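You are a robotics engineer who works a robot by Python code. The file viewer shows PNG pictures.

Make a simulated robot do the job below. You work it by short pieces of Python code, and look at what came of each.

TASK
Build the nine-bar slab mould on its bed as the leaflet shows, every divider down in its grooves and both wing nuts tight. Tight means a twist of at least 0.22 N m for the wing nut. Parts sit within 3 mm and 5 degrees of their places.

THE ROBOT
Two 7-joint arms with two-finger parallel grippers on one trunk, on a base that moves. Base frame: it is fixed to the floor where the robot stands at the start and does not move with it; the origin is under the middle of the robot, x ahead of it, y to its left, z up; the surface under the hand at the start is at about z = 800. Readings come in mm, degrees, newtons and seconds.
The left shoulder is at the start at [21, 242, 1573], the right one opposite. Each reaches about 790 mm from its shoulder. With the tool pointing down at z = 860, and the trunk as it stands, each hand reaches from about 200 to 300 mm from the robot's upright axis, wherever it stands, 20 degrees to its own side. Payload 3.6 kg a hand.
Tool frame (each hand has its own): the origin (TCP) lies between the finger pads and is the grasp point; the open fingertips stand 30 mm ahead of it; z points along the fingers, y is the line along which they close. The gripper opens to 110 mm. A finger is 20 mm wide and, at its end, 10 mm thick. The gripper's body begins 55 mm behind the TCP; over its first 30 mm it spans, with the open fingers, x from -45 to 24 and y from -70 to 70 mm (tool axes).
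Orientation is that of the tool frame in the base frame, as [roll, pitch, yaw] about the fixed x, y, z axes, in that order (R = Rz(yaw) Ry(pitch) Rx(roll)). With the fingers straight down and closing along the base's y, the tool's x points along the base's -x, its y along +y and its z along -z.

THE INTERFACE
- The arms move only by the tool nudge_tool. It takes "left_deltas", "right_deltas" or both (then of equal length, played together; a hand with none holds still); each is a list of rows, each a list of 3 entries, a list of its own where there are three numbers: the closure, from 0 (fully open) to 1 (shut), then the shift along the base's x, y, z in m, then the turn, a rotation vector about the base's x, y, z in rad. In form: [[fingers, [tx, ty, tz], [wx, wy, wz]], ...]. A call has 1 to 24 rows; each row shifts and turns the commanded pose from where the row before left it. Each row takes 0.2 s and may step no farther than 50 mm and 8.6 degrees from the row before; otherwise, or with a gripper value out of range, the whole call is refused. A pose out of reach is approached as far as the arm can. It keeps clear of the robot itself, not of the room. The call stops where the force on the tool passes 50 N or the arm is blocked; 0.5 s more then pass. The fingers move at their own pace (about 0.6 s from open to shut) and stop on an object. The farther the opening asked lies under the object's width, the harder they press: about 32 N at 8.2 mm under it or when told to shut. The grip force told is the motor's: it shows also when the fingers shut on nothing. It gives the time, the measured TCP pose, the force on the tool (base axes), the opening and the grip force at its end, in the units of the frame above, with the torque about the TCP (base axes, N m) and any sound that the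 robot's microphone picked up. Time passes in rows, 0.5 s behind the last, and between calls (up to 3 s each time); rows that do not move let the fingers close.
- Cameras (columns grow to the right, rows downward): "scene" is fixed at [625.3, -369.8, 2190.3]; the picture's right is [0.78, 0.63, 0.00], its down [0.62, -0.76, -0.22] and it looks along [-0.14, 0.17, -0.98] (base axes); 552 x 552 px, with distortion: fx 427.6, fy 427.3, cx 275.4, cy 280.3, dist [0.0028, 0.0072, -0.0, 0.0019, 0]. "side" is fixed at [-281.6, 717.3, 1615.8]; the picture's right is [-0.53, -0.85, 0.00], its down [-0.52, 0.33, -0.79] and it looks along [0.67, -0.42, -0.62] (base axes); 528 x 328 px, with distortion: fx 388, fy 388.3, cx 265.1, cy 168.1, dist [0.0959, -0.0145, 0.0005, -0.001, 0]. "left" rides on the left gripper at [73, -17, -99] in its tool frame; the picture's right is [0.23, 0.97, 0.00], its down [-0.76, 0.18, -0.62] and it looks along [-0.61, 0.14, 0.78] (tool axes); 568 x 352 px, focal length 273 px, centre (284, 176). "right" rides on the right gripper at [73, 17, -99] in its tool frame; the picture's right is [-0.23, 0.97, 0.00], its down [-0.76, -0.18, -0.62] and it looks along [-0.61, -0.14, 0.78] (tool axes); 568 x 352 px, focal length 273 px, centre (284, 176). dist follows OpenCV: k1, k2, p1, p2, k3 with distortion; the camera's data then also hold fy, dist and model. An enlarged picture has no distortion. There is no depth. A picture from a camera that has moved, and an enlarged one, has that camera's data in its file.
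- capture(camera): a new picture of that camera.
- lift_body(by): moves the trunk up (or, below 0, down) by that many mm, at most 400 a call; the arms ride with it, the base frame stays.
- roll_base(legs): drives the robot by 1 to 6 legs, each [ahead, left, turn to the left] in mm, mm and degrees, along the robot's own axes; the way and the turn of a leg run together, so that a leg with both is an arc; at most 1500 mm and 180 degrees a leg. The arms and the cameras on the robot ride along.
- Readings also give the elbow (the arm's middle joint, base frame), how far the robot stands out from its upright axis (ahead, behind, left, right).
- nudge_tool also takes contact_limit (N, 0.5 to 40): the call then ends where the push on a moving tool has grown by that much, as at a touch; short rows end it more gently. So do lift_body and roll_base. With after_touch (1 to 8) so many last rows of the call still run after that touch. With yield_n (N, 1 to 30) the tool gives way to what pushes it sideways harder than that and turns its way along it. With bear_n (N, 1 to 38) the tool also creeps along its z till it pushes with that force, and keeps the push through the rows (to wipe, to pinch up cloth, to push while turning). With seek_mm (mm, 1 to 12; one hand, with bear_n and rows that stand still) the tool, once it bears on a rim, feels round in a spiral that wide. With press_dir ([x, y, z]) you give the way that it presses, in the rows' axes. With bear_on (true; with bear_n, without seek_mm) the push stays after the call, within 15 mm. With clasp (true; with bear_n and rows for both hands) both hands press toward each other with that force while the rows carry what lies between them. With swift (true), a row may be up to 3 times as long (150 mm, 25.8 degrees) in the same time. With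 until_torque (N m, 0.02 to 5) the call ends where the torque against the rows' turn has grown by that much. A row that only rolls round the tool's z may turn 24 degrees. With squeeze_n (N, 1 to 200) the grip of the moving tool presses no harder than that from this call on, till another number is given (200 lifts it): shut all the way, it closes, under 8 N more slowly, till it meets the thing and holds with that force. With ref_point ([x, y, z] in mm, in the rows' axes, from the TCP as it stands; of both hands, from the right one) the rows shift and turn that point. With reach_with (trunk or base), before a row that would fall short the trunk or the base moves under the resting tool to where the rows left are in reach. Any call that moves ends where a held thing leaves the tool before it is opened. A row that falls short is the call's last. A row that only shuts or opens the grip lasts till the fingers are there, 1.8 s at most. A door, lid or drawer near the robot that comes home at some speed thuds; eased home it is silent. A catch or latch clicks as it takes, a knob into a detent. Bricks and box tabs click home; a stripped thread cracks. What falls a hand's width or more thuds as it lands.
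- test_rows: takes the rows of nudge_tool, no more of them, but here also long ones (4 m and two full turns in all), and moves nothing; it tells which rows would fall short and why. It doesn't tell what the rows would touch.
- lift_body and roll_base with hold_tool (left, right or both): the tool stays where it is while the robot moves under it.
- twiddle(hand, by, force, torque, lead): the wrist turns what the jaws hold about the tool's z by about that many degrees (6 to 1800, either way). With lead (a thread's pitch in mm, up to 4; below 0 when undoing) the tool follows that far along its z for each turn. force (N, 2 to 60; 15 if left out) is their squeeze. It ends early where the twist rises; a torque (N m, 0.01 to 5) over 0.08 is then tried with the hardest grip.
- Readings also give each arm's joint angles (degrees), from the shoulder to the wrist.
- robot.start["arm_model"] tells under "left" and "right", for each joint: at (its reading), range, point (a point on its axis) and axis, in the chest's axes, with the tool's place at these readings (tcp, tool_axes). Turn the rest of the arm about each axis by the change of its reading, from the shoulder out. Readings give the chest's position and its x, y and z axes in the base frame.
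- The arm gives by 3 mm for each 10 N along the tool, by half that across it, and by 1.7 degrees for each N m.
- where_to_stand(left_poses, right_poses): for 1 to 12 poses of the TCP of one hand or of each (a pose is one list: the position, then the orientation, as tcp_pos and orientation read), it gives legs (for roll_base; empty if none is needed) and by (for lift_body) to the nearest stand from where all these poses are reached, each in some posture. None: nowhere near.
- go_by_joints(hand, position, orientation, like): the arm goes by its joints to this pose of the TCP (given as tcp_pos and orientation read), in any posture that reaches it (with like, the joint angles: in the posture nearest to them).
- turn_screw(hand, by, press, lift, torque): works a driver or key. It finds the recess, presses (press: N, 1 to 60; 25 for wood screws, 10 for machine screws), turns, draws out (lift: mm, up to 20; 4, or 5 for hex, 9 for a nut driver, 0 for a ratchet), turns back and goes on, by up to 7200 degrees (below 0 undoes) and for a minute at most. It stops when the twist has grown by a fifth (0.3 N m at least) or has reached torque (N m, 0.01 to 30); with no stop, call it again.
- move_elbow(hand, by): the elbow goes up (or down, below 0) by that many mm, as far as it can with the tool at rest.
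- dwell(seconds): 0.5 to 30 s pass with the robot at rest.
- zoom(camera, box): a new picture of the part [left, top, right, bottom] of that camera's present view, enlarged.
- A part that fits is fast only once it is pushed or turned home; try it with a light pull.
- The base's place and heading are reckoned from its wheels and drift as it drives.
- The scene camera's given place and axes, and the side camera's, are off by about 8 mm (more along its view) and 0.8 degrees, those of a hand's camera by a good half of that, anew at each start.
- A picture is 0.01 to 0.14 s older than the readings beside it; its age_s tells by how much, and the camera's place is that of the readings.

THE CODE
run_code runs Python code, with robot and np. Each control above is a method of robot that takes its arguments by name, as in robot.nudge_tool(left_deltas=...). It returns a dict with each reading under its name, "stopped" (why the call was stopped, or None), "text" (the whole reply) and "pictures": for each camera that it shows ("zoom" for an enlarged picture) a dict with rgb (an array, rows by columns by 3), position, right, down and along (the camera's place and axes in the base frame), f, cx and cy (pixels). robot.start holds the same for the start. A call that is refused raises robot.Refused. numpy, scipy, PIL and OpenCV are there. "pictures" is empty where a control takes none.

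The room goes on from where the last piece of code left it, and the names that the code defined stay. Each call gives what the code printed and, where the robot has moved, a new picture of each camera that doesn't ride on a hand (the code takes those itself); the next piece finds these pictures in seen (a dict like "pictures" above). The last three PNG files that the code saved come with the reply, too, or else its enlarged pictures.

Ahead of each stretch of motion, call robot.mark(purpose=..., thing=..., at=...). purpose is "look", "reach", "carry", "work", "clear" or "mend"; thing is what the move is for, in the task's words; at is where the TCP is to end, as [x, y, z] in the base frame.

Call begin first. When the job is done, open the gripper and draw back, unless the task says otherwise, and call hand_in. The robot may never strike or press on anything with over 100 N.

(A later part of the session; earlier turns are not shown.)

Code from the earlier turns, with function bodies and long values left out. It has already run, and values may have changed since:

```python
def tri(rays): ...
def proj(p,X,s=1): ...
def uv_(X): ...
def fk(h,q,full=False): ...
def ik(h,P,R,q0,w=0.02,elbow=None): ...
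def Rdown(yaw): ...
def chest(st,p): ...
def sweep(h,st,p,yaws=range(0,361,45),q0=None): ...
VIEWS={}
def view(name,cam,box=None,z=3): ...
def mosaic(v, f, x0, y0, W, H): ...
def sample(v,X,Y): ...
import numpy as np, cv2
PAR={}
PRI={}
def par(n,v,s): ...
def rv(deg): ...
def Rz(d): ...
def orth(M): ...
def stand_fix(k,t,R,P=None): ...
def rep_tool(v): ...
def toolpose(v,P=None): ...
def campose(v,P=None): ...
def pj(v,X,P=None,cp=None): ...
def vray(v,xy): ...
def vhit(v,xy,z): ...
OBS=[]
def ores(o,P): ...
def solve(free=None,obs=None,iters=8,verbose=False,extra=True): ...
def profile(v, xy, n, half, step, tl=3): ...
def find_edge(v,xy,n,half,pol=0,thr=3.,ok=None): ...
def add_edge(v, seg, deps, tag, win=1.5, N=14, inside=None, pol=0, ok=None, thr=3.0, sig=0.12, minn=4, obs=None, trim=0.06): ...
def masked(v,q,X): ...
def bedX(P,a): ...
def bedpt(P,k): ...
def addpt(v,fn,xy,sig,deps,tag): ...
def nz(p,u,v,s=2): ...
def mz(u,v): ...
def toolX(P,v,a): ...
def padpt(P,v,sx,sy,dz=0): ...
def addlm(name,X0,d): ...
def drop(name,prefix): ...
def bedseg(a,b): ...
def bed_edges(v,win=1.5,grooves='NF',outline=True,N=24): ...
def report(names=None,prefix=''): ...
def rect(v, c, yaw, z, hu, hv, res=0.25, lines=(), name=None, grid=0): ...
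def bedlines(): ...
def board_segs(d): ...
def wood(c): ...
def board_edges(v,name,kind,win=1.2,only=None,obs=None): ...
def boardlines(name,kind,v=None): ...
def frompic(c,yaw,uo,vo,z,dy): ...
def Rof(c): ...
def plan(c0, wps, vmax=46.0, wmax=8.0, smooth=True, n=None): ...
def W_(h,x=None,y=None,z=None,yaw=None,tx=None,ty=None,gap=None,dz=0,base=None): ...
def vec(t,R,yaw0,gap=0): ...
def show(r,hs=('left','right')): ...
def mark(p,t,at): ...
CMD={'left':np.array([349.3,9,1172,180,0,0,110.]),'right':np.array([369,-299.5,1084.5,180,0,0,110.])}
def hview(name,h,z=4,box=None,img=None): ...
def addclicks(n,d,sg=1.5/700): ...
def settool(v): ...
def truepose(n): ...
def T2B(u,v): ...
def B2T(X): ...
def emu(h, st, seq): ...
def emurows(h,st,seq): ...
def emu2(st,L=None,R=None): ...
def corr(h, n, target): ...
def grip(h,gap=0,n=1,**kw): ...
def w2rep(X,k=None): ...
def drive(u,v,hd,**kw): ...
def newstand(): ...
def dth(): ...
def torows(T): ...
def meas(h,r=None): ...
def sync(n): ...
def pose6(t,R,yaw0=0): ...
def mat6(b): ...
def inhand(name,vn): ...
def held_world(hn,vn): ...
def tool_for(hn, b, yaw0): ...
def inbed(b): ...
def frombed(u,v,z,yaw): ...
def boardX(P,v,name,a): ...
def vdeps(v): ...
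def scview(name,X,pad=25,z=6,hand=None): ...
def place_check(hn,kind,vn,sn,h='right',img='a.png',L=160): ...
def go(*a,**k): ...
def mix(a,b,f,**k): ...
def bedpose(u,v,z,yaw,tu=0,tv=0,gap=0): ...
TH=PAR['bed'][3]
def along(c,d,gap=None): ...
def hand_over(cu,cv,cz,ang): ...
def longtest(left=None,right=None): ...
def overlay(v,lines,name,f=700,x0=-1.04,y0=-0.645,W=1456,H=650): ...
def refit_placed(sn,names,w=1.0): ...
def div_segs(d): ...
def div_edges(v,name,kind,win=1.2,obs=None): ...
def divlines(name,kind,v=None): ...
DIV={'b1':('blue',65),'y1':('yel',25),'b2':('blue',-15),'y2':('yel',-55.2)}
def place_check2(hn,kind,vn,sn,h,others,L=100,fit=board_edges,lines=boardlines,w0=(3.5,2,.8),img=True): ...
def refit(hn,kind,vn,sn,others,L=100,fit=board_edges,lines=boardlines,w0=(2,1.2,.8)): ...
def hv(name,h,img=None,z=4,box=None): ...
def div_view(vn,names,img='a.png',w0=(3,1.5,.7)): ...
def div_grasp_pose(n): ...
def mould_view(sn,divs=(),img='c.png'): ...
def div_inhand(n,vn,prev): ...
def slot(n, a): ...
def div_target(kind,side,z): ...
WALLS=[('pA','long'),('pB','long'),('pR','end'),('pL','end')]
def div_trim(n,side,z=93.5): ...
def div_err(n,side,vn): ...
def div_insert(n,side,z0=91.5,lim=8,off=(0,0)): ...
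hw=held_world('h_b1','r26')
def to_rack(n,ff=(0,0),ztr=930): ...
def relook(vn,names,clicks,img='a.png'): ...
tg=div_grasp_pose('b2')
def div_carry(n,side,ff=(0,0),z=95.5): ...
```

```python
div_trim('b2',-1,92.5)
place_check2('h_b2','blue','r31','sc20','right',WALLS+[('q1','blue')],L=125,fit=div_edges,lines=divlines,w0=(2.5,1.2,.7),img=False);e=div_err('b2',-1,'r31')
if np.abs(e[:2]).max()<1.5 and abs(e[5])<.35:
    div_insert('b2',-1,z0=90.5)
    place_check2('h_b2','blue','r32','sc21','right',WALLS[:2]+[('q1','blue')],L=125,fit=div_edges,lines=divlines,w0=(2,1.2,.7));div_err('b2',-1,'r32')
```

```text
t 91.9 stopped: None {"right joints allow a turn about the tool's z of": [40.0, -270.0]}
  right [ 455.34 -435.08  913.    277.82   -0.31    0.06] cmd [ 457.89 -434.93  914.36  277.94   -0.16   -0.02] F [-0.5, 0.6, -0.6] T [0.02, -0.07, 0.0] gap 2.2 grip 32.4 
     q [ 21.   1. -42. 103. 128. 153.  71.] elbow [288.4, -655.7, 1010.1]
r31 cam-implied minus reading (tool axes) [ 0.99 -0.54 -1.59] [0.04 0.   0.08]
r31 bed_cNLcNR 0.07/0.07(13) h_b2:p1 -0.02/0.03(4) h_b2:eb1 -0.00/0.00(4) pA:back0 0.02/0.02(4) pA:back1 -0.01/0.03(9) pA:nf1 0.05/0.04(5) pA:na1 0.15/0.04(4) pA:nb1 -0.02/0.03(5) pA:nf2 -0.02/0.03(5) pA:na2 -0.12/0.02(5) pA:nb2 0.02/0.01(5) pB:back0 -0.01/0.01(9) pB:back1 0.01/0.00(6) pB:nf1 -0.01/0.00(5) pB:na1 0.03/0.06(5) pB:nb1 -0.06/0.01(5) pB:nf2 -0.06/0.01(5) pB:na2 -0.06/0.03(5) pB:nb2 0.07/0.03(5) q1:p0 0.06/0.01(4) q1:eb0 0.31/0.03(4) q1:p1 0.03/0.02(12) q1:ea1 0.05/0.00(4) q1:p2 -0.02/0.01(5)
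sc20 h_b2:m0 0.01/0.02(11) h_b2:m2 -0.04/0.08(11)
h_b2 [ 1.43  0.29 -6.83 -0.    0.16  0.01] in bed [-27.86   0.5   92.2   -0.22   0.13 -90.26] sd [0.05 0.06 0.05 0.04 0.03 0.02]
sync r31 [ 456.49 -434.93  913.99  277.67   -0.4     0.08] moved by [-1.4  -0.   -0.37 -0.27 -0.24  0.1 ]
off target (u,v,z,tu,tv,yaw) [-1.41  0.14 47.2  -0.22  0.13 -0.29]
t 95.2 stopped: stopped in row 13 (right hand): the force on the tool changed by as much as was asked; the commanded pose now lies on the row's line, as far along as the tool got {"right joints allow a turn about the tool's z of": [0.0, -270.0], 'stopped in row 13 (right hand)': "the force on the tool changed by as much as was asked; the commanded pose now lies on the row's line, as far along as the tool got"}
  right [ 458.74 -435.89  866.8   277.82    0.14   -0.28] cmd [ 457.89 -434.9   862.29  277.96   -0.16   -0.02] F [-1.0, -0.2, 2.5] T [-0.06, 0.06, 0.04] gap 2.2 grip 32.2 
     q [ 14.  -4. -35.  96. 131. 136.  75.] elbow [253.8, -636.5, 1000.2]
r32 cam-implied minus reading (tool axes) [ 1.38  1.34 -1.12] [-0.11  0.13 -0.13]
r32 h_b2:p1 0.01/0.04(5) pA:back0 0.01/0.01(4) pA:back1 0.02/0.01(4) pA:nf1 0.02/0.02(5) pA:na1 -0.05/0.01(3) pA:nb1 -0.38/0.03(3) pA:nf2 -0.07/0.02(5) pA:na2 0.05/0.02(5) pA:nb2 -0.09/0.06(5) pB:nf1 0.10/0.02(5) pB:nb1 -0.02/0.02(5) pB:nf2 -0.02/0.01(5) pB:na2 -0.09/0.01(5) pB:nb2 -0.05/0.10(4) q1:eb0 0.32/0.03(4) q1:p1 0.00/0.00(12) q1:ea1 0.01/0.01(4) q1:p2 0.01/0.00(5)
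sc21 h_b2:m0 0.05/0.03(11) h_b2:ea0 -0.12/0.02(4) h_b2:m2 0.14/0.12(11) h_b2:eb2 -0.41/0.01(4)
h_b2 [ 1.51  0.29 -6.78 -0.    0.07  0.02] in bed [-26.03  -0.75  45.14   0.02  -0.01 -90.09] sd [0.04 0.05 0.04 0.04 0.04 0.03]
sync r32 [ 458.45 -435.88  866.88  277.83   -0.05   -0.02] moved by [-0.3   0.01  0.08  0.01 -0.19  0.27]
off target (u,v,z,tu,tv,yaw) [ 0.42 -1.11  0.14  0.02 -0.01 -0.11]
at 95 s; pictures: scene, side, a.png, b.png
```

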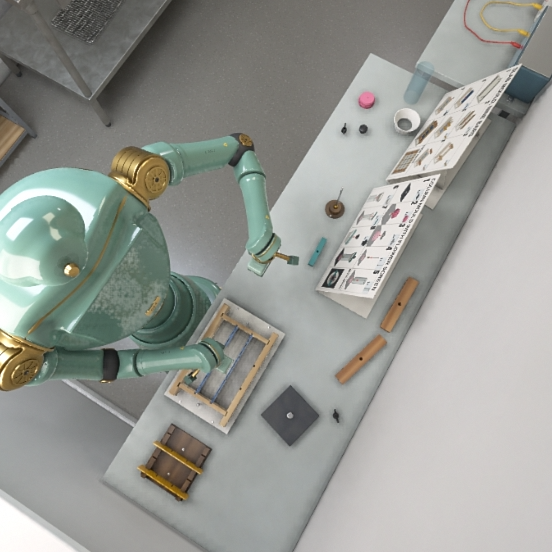

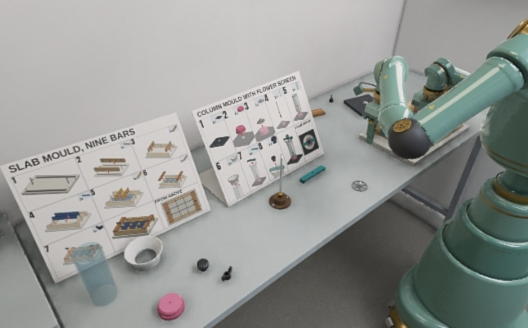

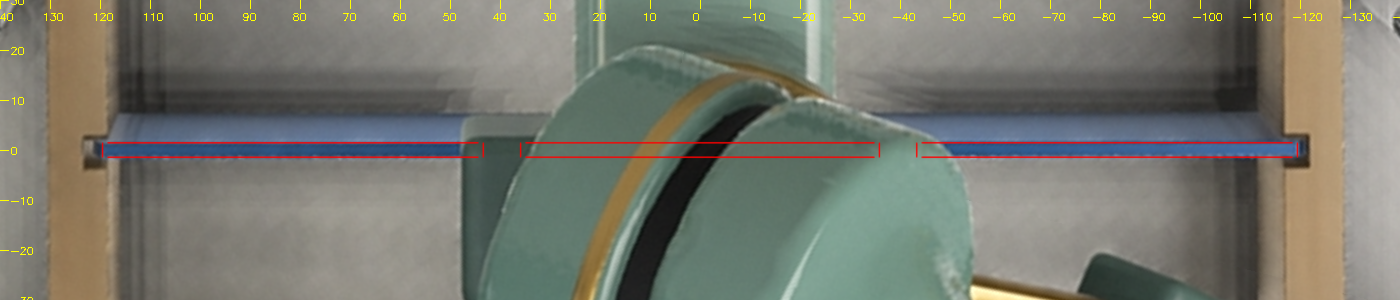

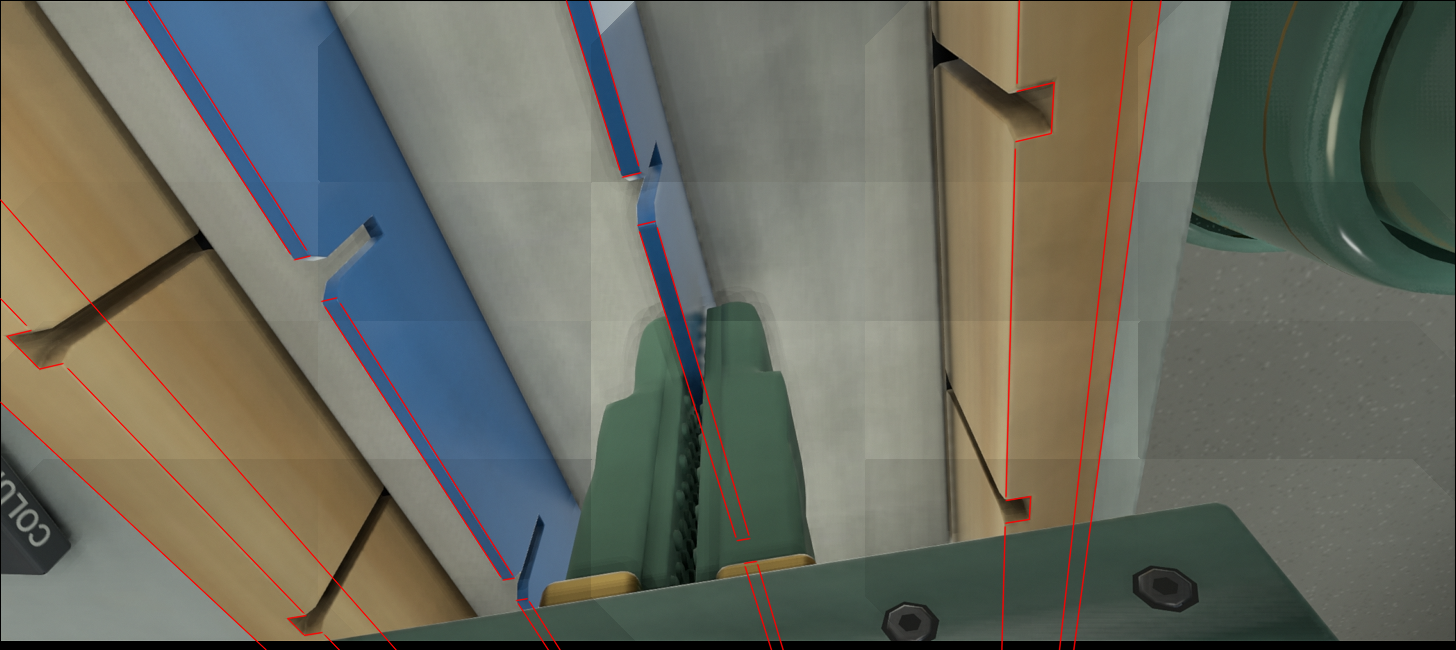

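```python
hw=held_world('h_b2','r32');par('q2',np.r_[hw[:2],PAR['bed'][2]+45,0,0,hw[5]],np.array([1,1,.5,1e-6,1e-6,.3]))
to_rack('y1',(0,0))
div_view('r33',['y1','y2']);print(inhand('y1','r33'))
mould_view('sc22',[('q1','blue'),('q2','blue')])
```

```text
t 95.7 stopped: None {"right joints allow a turn about the tool's z of": [0.0, -270.0]}
  right [ 458.74 -436.39  866.    277.82    0.13   -0.18] cmd [ 458.45 -435.88  866.88  277.83   -0.05   -0.02] F [-0.5, -0.6, 0.5] T [-0.01, 0.0, 0.01] gap 28.1 grip 0.0 
     q [ 14.  -4. -35.  96. 131. 136.  75.] elbow [253.9, -632.6, 999.8]
t 99.5 stopped: None {"right joints allow a turn about the tool's z of": [170.0, -130.0]}
  right [ 551.53 -733.92  904.6   368.42    0.48    0.17] cmd [ 551.7  -731.96  905.    367.96    0.      0.  ] F [-0.2, 0.7, 0.5] T [-0.01, 0.0, -0.01] gap 32.5 grip 0.0 
     q [ 14.  25.  -3. 101. 154. 139. -46.] elbow [278.9, -799.9, 1027.9]
r33 cam-implied minus reading (tool axes) [-0.12  0.64 -1.29] [-0.09 -0.02  0.04]
r33 y1:p0 0.14/0.06(9) y1:m0 0.06/0.08(4) y1:p2 -0.01/0.01(7) y1:m2 0.03/0.01(7) y2:p0 0.06/0.04(9) y2:m0 0.06/0.05(12) y2:ea0 -0.01/0.00(4) y2:p1 0.03/0.02(12) y2:m1 0.04/0.03(12) bed_cNRcFR 0.01/0.03(22)
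[ 1.39  1.61 -0.77 -0.02 -0.01 -0.07]
sync r33 [ 552.91 -732.64  904.47  368.33    0.42    0.16] moved by [ 1.2  -0.68 -0.53  0.36  0.42  0.16]
[ -1.     0.44 -54.02  -0.44  -0.1   -0.36]
pA [-90.45  -0.33  45.     0.     0.    89.96]
pB [ 90.75   0.5   45.     0.     0.   -89.99]
pR [   1.08 -123.49   45.      0.      0.    180.19]
pL [  1.1  123.73  45.     0.     0.     0.31]
q1 [ 29.05  -0.33  45.     0.     0.   -90.02]
q2 [-26.08  -0.94  45.     0.     0.   -90.04]
at 100 s; pictures: scene, side, a.png, c.png
```

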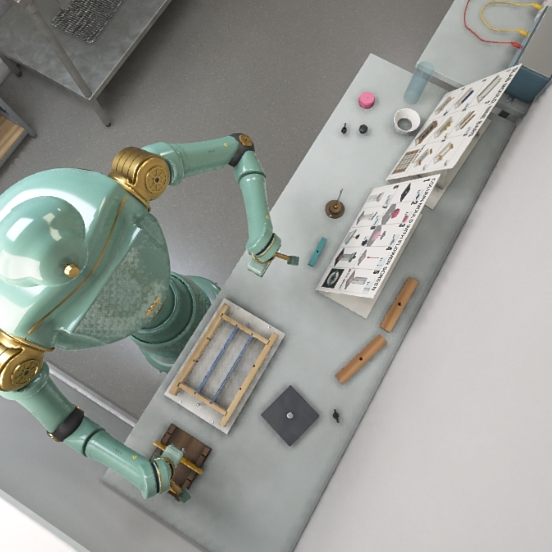

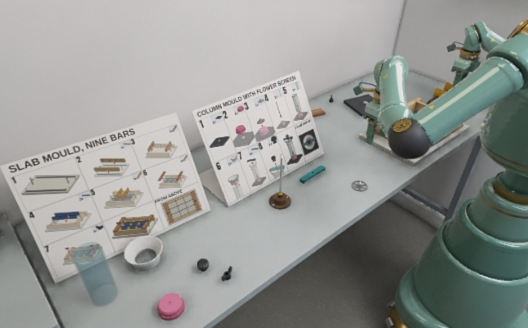

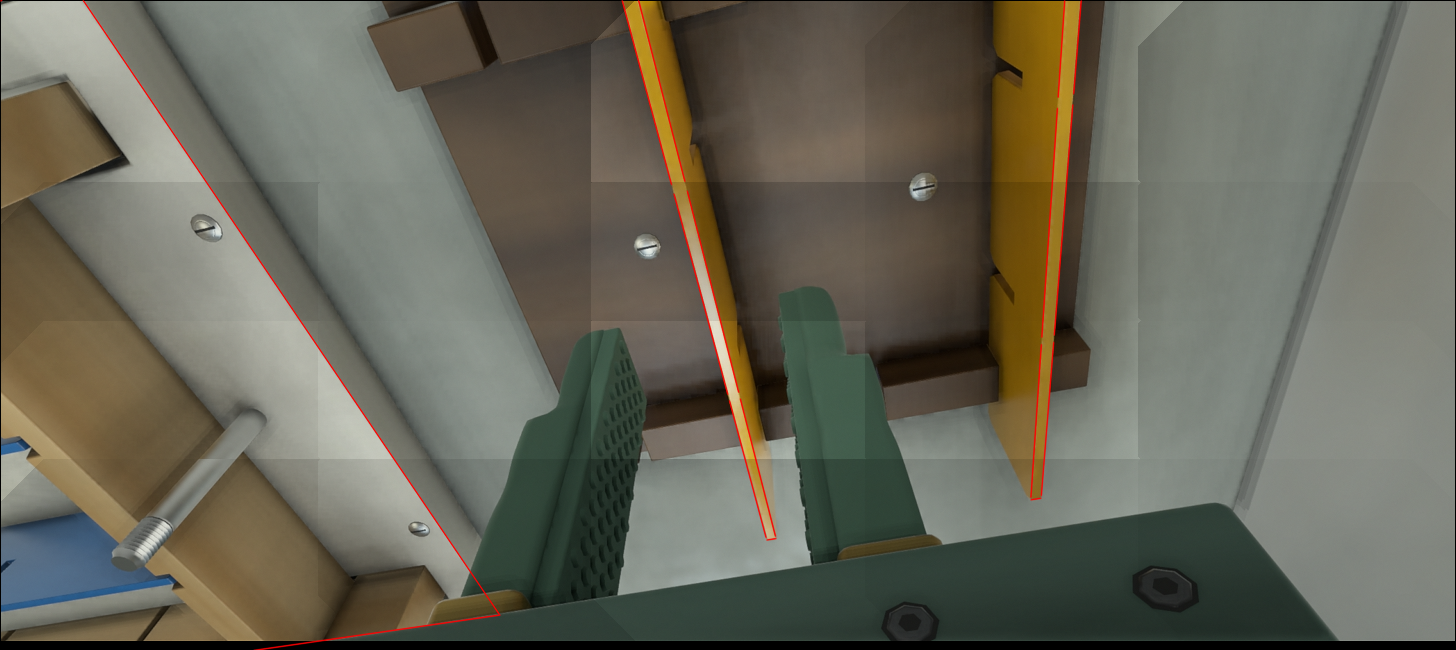

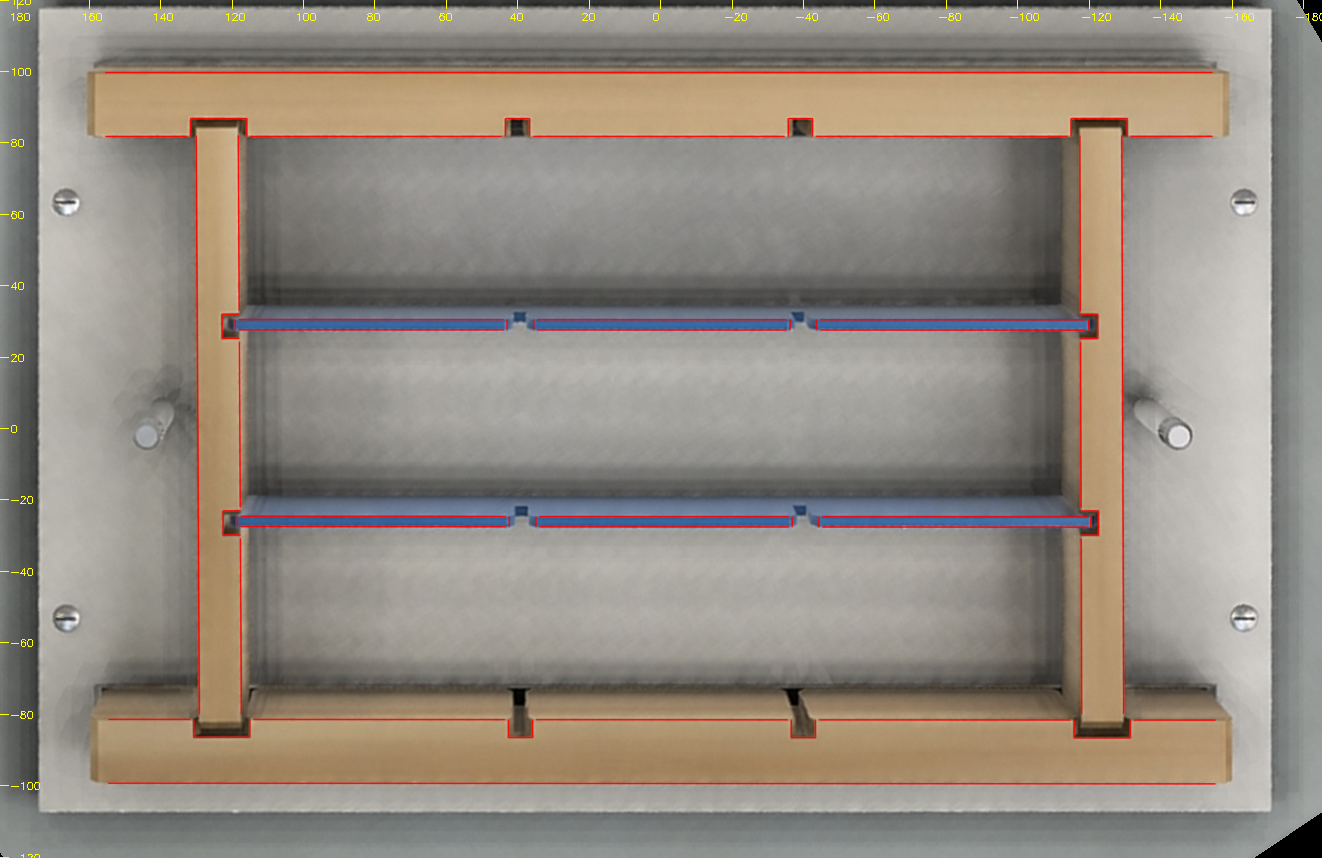

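```python
from scipy import ndimage as ndi
def blob(v,X,r=8,res=.1):
    im=rect(v,X,0,X[2],r,r,res).astype(float);g=im.min(2)
    bg=np.median(np.r_[g[0],g[-1],g[:,0],g[:,-1]]);m=ndi.binary_closing(g>bg+35,iterations=8);m=ndi.binary_fill_holes(m)
    lab,n=ndi.label(m)
    if n==0: return None
    k=1+np.argmax(ndi.sum(m,lab,range(1,n+1)));ys,xs=np.nonzero(lab==k)
    (cx,cy),rad=cv2.minEnclosingCircle(np.c_[xs,ys].astype(np.float32))
    if not(3.2<rad*res<4.8) or len(xs)<.8*np.pi*rad**2: return None
    return pj(v,X+[r-(cy+.5)*res,r-(cx+.5)*res,0])[0]
def rack_screws(v):
    drop(v['name'],'rs');n=0
    for k in('rs1','rs2'):
        q=blob(v,PAR[k])
        if q is not None: addpt(v,lambda P,v,k=k:P[k][None],q,.15/150 if v['cam']!='scene' else .2/1400,[k],k);n+=1
    return n
for k,d in{'rs1':{'r21':(775,197),'r33':(647,246)},'rs2':{'r27':(780,208),'r33':(922,186)}}.items():
    par(k,tri([vray(VIEWS[n],mz(*uv)) for n,uv in d.items()])[0],5);PAR[k][:]=vhit(VIEWS['r33'],mz(*d['r33']),806.5)
print([(n,rack_screws(VIEWS[n])) for n in('r21','r27','r33','sc0')]);solve(free=['rs1','rs2'],iters=4);print(PAR['rs1'],PAR['rs2'])
def div_view(vn,names,img='a.png',w0=(3,1.5,.7)):
    v=hv(vn,'right');print('screws',rack_screws(v));solve(free=['v_'+vn],iters=4)
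    for w in w0:
        for n in names: div_edges(v,n,DIV[n][0],w)
        bed_edges(v,w,grooves='');solve(free=['v_'+vn],iters=4)
    report([vn]);print(PAR['v_'+vn]);sync(vn);overlay(v,[l for n in names for l in divlines(n,DIV[n][0])]+bedlines()[:1],img);return v
tg=div_grasp_pose('y1');tg[6]=33
mark('reach','yellow divider',tg)
go(right=[W_('right',z=890,base=tg),tg],vmax=20)
div_view('r34',['y1','y2'],w0=(1.5,.7));print(inhand('y1','r34'))
```

```text
[('r21', 1), ('r27', 0), ('r33', 0), ('sc0', 0)]
[ 548.56 -712.67  806.31] [ 559.15 -791.77  803.44]
t 101.0 stopped: None {"right joints allow a turn about the tool's z of": [100.0, -140.0]}
  right [ 551.13 -730.72  858.9   367.82    0.03   -0.2 ] cmd [ 551.76 -732.36  858.46  367.96    0.      0.  ] F [0.3, -0.3, -0.5] T [0.03, -0.01, 0.0] gap 32.5 grip 0.0 
     q [ 12.  14.   4.  94. 146. 131. -50.] elbow [263.9, -752.8, 1007.4]
r34 cam-implied minus reading (tool axes) [-0.52  0.49  0.52] [-0.07 -0.04  0.1 ]
screws 1
r34 y1:p0 0.07/0.04(4) y1:p1 0.04/0.03(10) y1:m1 0.13/0.05(9) y1:p2 0.03/0.01(8) y1:m2 0.01/0.02(8) y2:p0 0.05/0.01(4) y2:m0 0.05/0.05(4) y2:p1 0.07/0.01(12) y2:m1 0.06/0.03(12) y2:p2 0.05/0.03(4) y2:m2 0.06/0.01(4) bed_cNRcFR -0.00/0.04(17)
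[ 0.54  0.38 -0.16 -0.01 -0.03 -0.03]
sync r34 [ 551.45 -730.62  858.47  367.74   -0.03   -0.22] moved by [-0.31  1.74  0.01 -0.22 -0.03 -0.22]
[ 0.04 -1.36 -8.01  0.05  0.21  0.22]
at 101 s; pictures: scene, side, a.png
```

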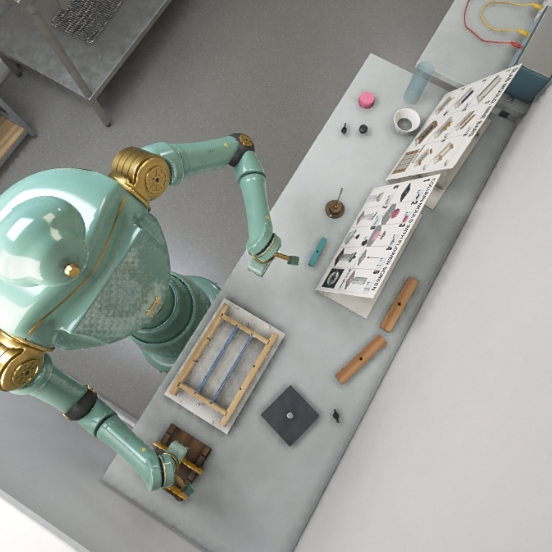

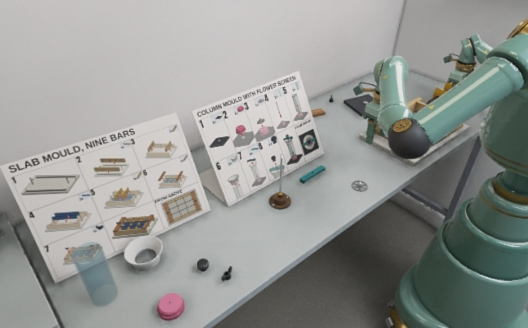

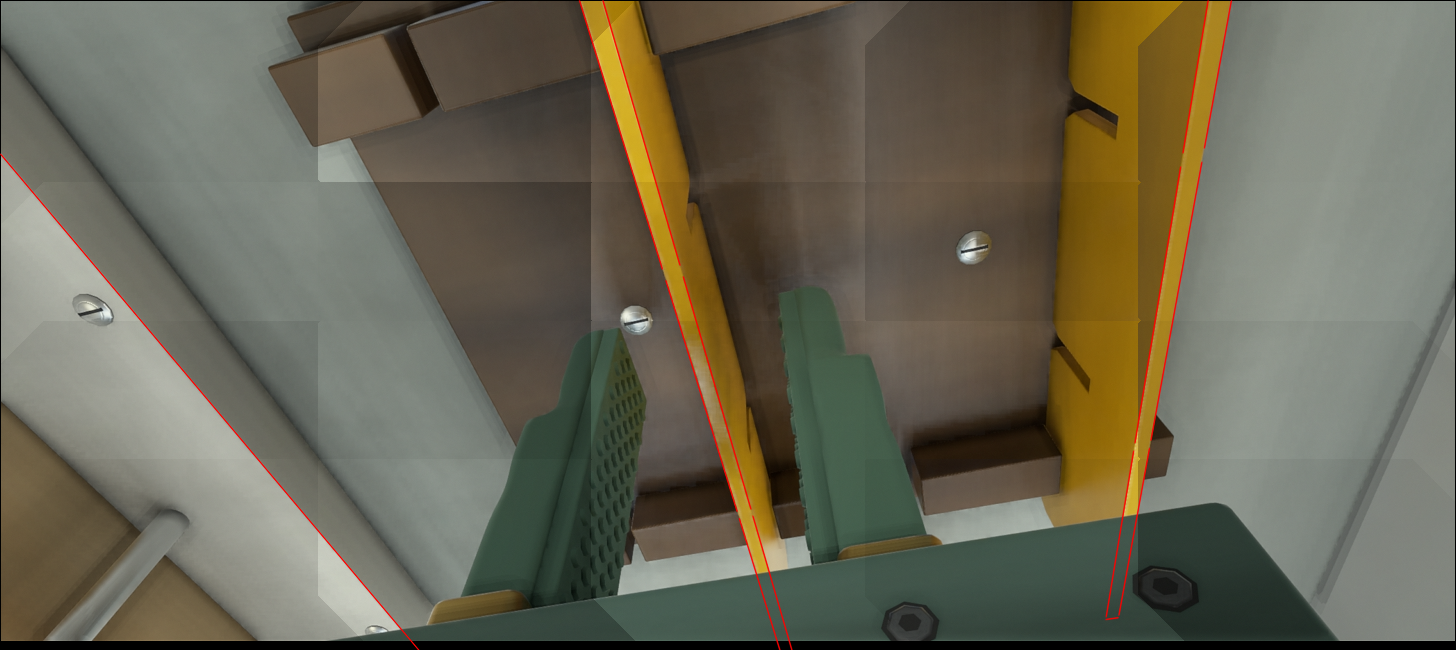

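```python
OBS[:]=[o for o in OBS if o['tag'] not in('rs1','rs2')]
addclicks('r21',{'rs1':(775,197)});addclicks('r33',{'rs1':(647,246),'rs2':(922,186),'sFR':(206,228),'sNR':(419,529)});addclicks('r27',{'rs2':(780,208)})
for k in('rs1','rs2'): PRI[k][0][2]=807.5;PRI[k][1][2]=1
solve(free=['rs1','rs2','v_r33'],iters=4);print(PAR['rs1'],PAR['rs2'],inhand('y1','r33'))
relook('r34',['y1','y2'],{'rs1':(636,320),'rs2':(973,247),'sFR':(92,310)},'c.png');print(inhand('y1','r34'))
mark('reach','yellow divider',CMD['right'])
grip('right');div_inhand('y1','r35','r34')
_dt=div_target
def div_target(kind,side,z):
    t=_dt(kind,side,z)
    if kind=='yel': t[:2]+=(Rz(TH)@[.55,-.3,0])[:2]
    return t
div_carry('y1',1,(0,-1),z=97)
BL=[('q1','blue'),('q2','blue')]
place_check2('h_y1','yel','r36','sc23','right',WALLS+BL,L=95,fit=div_edges,lines=divlines);div_err('y1',1,'r36');
```

```text
[ 549.53 -712.24  807.35] [ 560.45 -791.23  807.1 ] [ -1.05   0.44 -54.03  -0.43  -0.1   -0.35]
r34 y1:p0 0.06/0.04(4) y1:p1 0.04/0.02(9) y1:m1 0.12/0.05(9) y1:p2 0.02/0.01(8) y1:m2 0.02/0.01(8) y2:p0 0.05/0.01(4) y2:m0 0.05/0.05(4) y2:p1 0.07/0.01(12) y2:m1 0.06/0.03(12) y2:p2 0.05/0.02(4) y2:m2 0.06/0.01(4) bed_cNRcFR 0.01/0.04(17)
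[ 0.91  0.44 -0.16 -0.01 -0.03 -0.03]
sync r34 [ 551.82 -730.56  858.48  367.74   -0.03   -0.22] moved by [ 0.37  0.06  0.01 -0.   -0.    0.  ]
[-0.33 -1.37 -8.02  0.06  0.21  0.23]
t 101.5 stopped: None {"right joints allow a turn about the tool's z of": [100.0, -140.0]}
  right [ 550.43 -732.52  859.2   367.82   -0.41    0.04] cmd [ 551.82 -730.56  858.48  367.74   -0.03   -0.22] F [1.4, -2.5, 0.8] T [-0.05, 0.0, 0.01] gap 2.3 grip 32.0 
     q [ 12.  14.   4.  94. 145. 131. -51.] elbow [269.4, -751.7, 1009.0]
r35 cam-implied minus reading (tool axes) [ 0.15  0.49 -0.96] [ 0.05 -0.03 -0.02]
h_y1 [-0.33  0.28 -8.11 -0.    0.2   0.18]
r35 h_y1:p1 0.03/0.02(4) h_y1:p2 0.01/0.01(8) h_y1:m2 0.04/0.02(8)
t 105.0 stopped: None {"right joints allow a turn about the tool's z of": [10.0, -180.0]}
  right [ 478.6  -396.92  921.3   367.72   -0.3    -0.04] cmd [ 480.37 -395.23  920.08  368.05    0.03   -0.19] F [0.3, 0.2, 0.1] T [0.01, 0.03, -0.03] gap 2.0 grip 31.3 
     q [ 25.  -7. -40.  93. 128. 150. -18.] elbow [302.3, -610.2, 1022.3]
r36 cam-implied minus reading (tool axes) [-0.14  1.38 -0.89] [ 0.14 -0.03 -0.03]
r36 bed_cNLcFL 0.04/0.10(19) bed_cNRcFR -0.06/0.05(5) h_y1:p2 0.21/0.02(9) pA:back0 0.08/0.03(14) pA:back1 0.09/0.05(6) pA:nf0 -0.05/0.01(5) pA:na0 0.22/0.04(5) pA:nb0 -0.02/0.00(5) pA:nf1 -0.15/0.04(5) pA:na1 -0.05/0.01(5) pA:nb1 -0.07/0.02(5) pA:nf3 -0.13/0.01(5) pA:na3 -0.09/0.00(5) pA:nb3 0.08/0.04(5) pR:back1 0.20/0.05(7) pR:nf1 0.07/0.03(5) pR:na1 0.12/0.01(5) pR:nb1 0.04/0.02(5) pL:back0 -0.01/0.03(9) pL:back1 0.09/0.04(14) pL:nf0 0.08/0.02(5) pL:na0 -0.10/0.02(5) pL:nb0 0.04/0.01(5) pL:nf1 0.01/0.01(5) pL:na1 -0.19/0.01(5) pL:nb1 0.06/0.06(5) q1:p0 0.31/0.04(6) q1:m0 -0.08/0.06(11) q1:ea0 -0.27/0.00(4) q1:p1 0.24/0.04(8) q1:m1 0.08/0.02(12) q1:eb1 -0.20/0.01(4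) q1:p2 0.13/0.01(4) q1:m2 0.09/0.07(4) q1:ea2 0.08/0.01(4) q2:m0 0.02/0.03(7) q2:ea0 -0.38/0.00(4) q2:p1 0.29/0.03(4) q2:m1 0.12/0.02(11) q2:p2 0.04/0.05(12) q2:m2 0.13/0.06(10) q2:ea2 0.07/0.02(4) q2:eb2 -0.04/0.00(4)
sc23 h_y1:ea0 -0.08/0.02(4) h_y1:m2 -0.02/0.06(12) h_y1:eb2 -0.02/0.10(4)
h_y1 [-1.3   0.26 -7.92 -0.    0.24  0.07] in bed [-0.25 38.71 97.64 -0.22  0.37 -0.19] sd [0.04 0.05 0.04 0.02 0.03 0.01]
sync r36 [ 480.36 -394.75  920.52  367.69   -0.23    0.1 ] moved by [-0.01  0.48  0.45 -0.36 -0.26  0.29]
off target (u,v,z,tu,tv,yaw) [-0.96 -0.57 52.64 -0.22  0.37 -0.47]
at 105 s; pictures: scene, side, c.png, a.png, b.png
```

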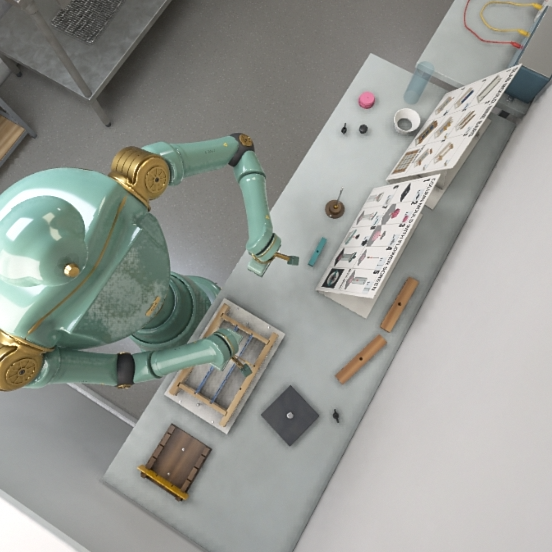

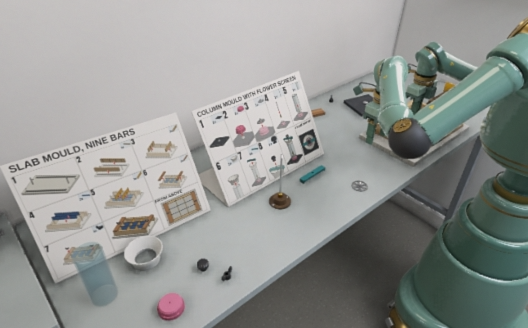

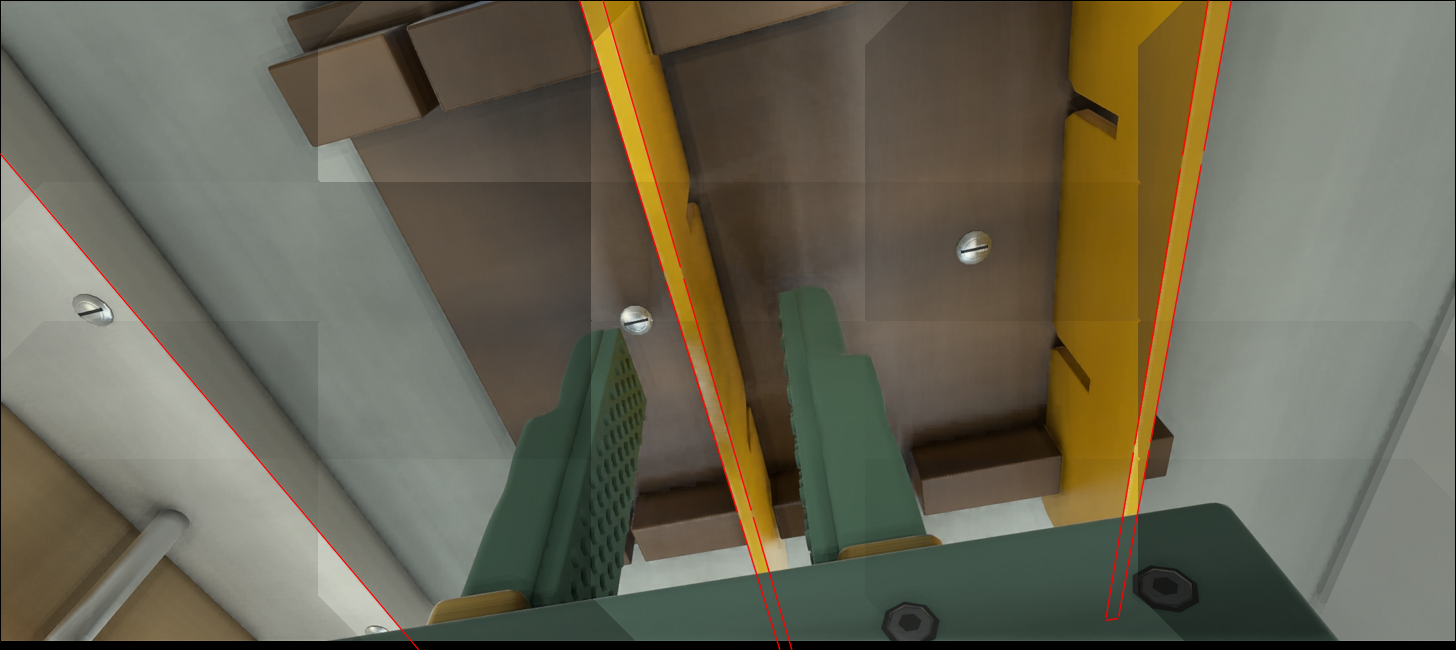

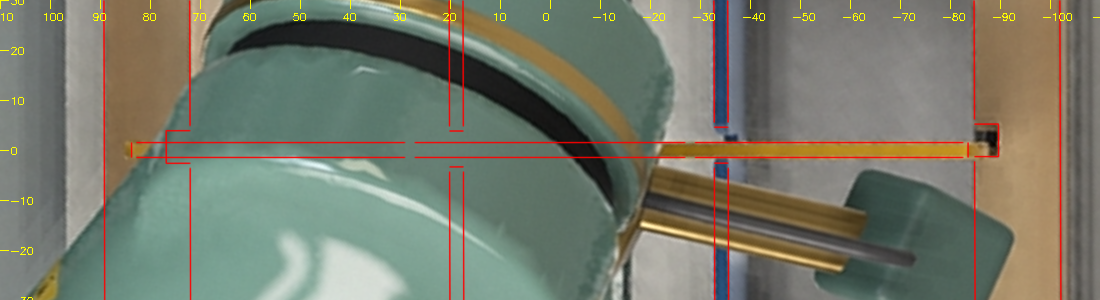

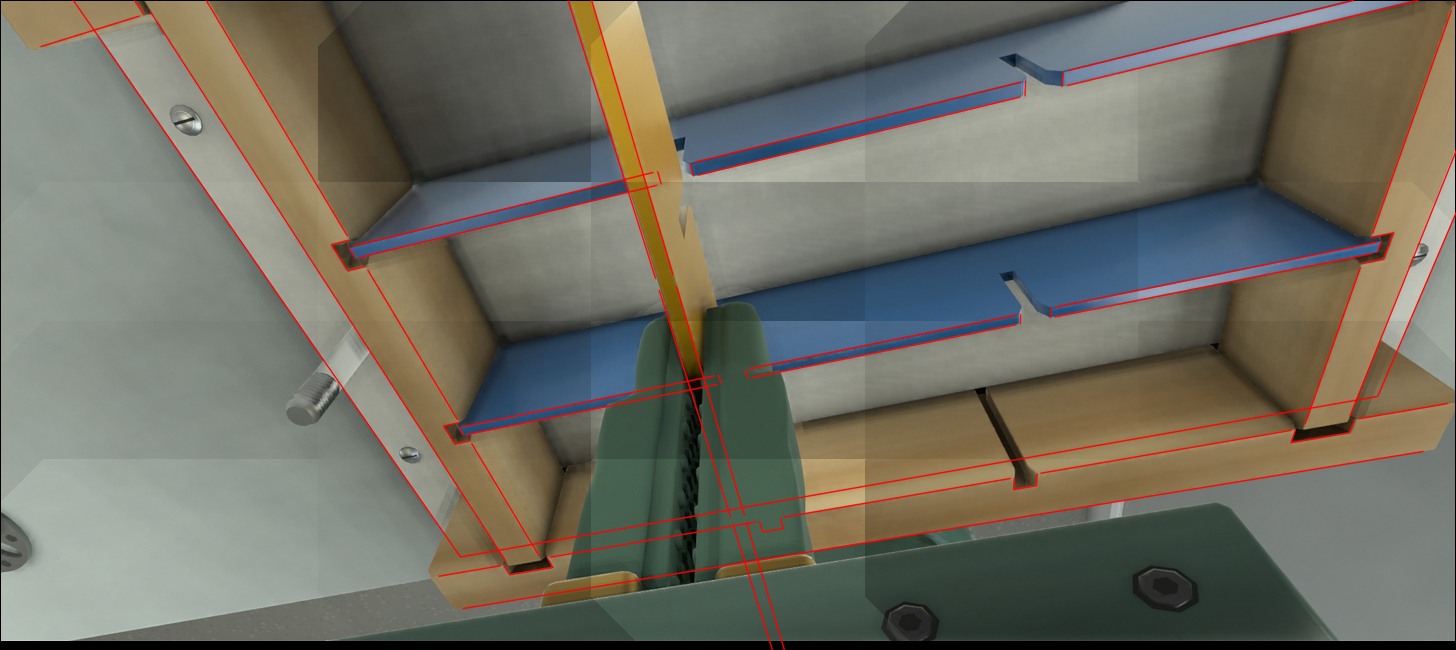

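```python
div_trim('y1',1,93)
place_check2('h_y1','yel','r37','sc24','right',WALLS+BL,L=95,fit=div_edges,lines=divlines,w0=(2,1.2,.7),img=False);e=div_err('y1',1,'r37')
if np.abs(e[:2]).max()<1.3 and abs(e[5])<.5:
    div_insert('y1',1,z0=91,off=tuple(.3*e[:2]))
    place_check2('h_y1','yel','r38','sc25','right',WALLS+BL,L=95,fit=div_edges,lines=divlines,w0=(2,1.2,.7));div_err('y1',1,'r38')
```

```text
t 105.9 stopped: None {"right joints allow a turn about the tool's z of": [0.0, -180.0]}
  right [ 481.   -396.12  915.2   368.12   -0.06   -0.31] cmd [ 481.19 -394.08  915.89  368.16    0.04   -0.23] F [0.6, 0.3, 0.2] T [0.03, 0.03, -0.03] gap 2.0 grip 31.7 
     q [ 24.  -8. -39.  92. 128. 147. -18.] elbow [298.4, -608.2, 1021.2]
r37 cam-implied minus reading (tool axes) [ 0.85  0.77 -1.4 ] [ 0.15  0.02 -0.17]
r37 bed_cNLcFL 0.05/0.08(19) bed_cNRcFR -0.07/0.04(4) h_y1:p2 0.16/0.02(9) pA:back0 0.05/0.01(5) pA:nf0 -0.04/0.01(5) pA:na0 0.16/0.02(5) pA:nb0 -0.00/0.01(5) pA:nf1 -0.13/0.01(5) pA:na1 -0.07/0.02(5) pA:nb1 -0.04/0.04(5) pA:nf3 -0.17/0.01(5) pA:na3 -0.09/0.01(5) pA:nb3 0.08/0.05(5) pB:na0 -0.19/0.00(3) pR:back1 0.18/0.04(7) pR:nf1 0.08/0.01(5) pR:na1 0.09/0.01(5) pR:nb1 0.06/0.02(5) pL:back0 -0.02/0.02(8) pL:back1 0.06/0.03(14) pL:nf0 0.11/0.02(5) pL:na0 -0.11/0.03(5) pL:nb0 0.06/0.01(5) pL:nf1 0.04/0.01(5) pL:na1 -0.19/0.01(5) pL:nb1 -0.01/0.10(4) q1:p0 0.30/0.06(8) q1:m0 -0.07/0.05(11) q1:ea0 -0.29/0.01(4) q1:p1 0.24/0.03(8) q1:m1 0.06/0.01(12) q1:eb1 -0.11/0.02(4) q1:p2 0.12/0.02(7) q1:m2 0.09/0.06(6) q1:ea2 0.08/0.01(4) q2:m0 0.03/0.02(7) q2:ea0 -0.39/0.01(4) q2:m1 0.10/0.01(10) q2:eb1 -0.19/0.01(3) q2:p2 0.04/0.05(10) q2:m2 0.09/0.05(9) q2:ea2 0.02/0.01(4) q2:eb2 -0.05/0.00(4)
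sc24 h_y1:m2 -0.01/0.05(12) h_y1:eb2 -0.04/0.03(4)
h_y1 [-1.3   0.29 -8.06 -0.    0.27 -0.01] in bed [ 2.3  38.82 92.36 -0.02  0.01  0.28] sd [0.04 0.05 0.04 0.02 0.03 0.01]
sync r37 [ 482.82 -394.35  915.39  368.23    0.02   -0.26] moved by [ 1.63 -0.28 -0.5   0.07 -0.02 -0.03]
off target (u,v,z,tu,tv,yaw) [ 1.59 -0.47 47.36 -0.02  0.01 -0.01]
at 106 s; pictures: scene, side, 1322_zoom.png, 1323_zoom.png, 1324_zoom.png
```

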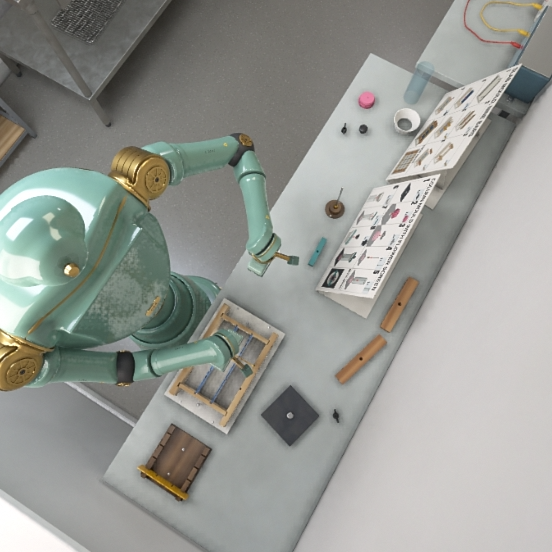

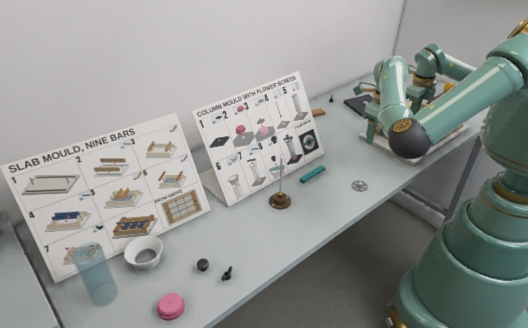

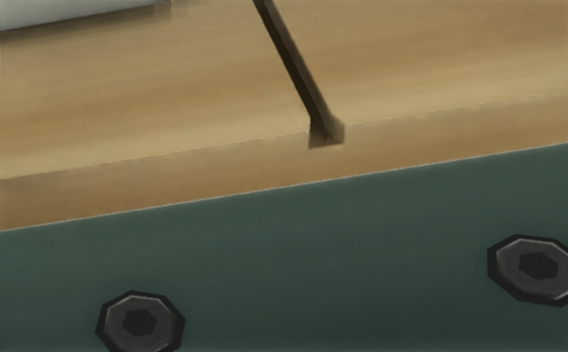

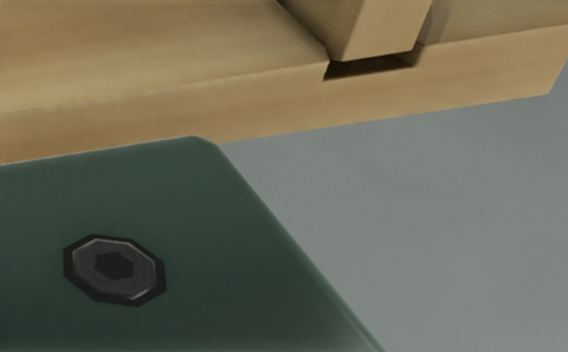

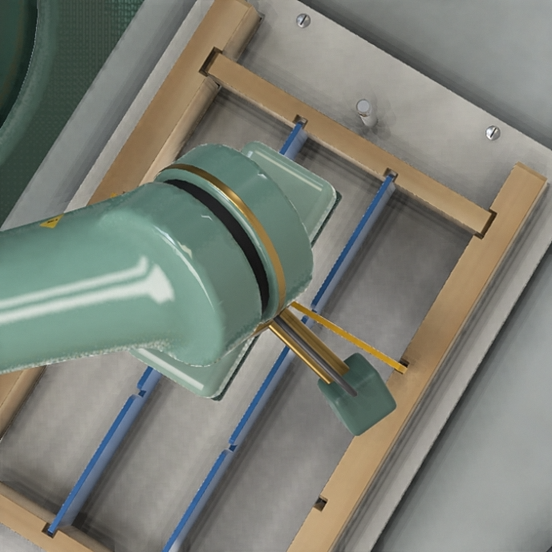

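```python
div_insert('y1',1,z0=90.5,off=(.55,-.15))
place_check2('h_y1','yel','r38','sc25','right',WALLS+BL,L=95,fit=div_edges,lines=divlines,w0=(2,1.2,.7));div_err('y1',1,'r38');
```

```text
t 109.3 stopped: stopped in row 13 (right hand): the force on the tool changed by as much as was asked; the commanded pose now lies on the row's line, as far along as the tool got {"right joints allow a turn about the tool's z of": [0.0, -180.0], 'stopped in row 13 (right hand)': "the force on the tool changed by as much as was asked; the commanded pose now lies on the row's line, as far along as the tool got"}
  right [ 479.3  -396.22  868.8   368.22    0.28    0.14] cmd [ 481.74 -394.18  863.53  368.23    0.04   -0.27] F [0.4, -0.1, 1.7] T [0.07, 0.0, -0.04] gap 2.0 grip 32.0 
     q [ 21.  -8. -38.  85. 138. 131.  -8.] elbow [286.1, -609.0, 1017.3]
r38 cam-implied minus reading (tool axes) [ 1.21 -0.6  -2.17] [-0.09  0.02 -0.05]
r38 bed_cNLcFL -0.18/0.02(17) h_y1:p1 0.13/0.02(4) h_y1:p2 0.09/0.02(9) pA:nb0 -0.25/0.01(4) pL:back0 0.14/0.00(8) pL:back1 0.10/0.01(11) pL:nf0 -0.09/0.02(5) pL:na0 -0.15/0.02(5) pL:nb0 0.06/0.00(5) pL:nf1 -0.11/0.07(5) pL:na1 -0.43/0.04(5) pL:nb1 0.16/0.01(5) q1:p0 0.18/0.00(4) q1:m0 -0.04/0.04(12) q1:ea0 -0.56/0.00(4) q1:eb0 0.35/0.00(4) q1:p1 0.20/0.03(11) q1:m1 0.04/0.02(12) q1:ea1 0.08/0.00(4) q1:p2 0.12/0.01(5) q1:m2 0.10/0.07(5) q1:ea2 0.02/0.00(4) q2:m0 -0.11/0.03(7) q2:m1 0.05/0.03(10) q2:p2 0.03/0.01(8) q2:m2 0.11/0.04(8) q2:ea2 -0.31/0.00(4)
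sc25 h_y1:m2 0.13/0.07(12) h_y1:eb2 0.49/0.01(4)
h_y1 [-1.45  0.27 -8.44 -0.    0.25  0.05] in bed [ 1.5  39.35 45.52  0.25  0.3   0.33] sd [0.04 0.05 0.04 0.02 0.04 0.02]
sync r38 [ 482.15 -393.93  868.93  368.23    0.25    0.09] moved by [ 2.85  2.29  0.13  0.01 -0.03 -0.06]
off target (u,v,z,tu,tv,yaw) [0.79 0.07 0.52 0.25 0.3  0.05]
at 109 s; pictures: scene, side, a.png, b.png
```

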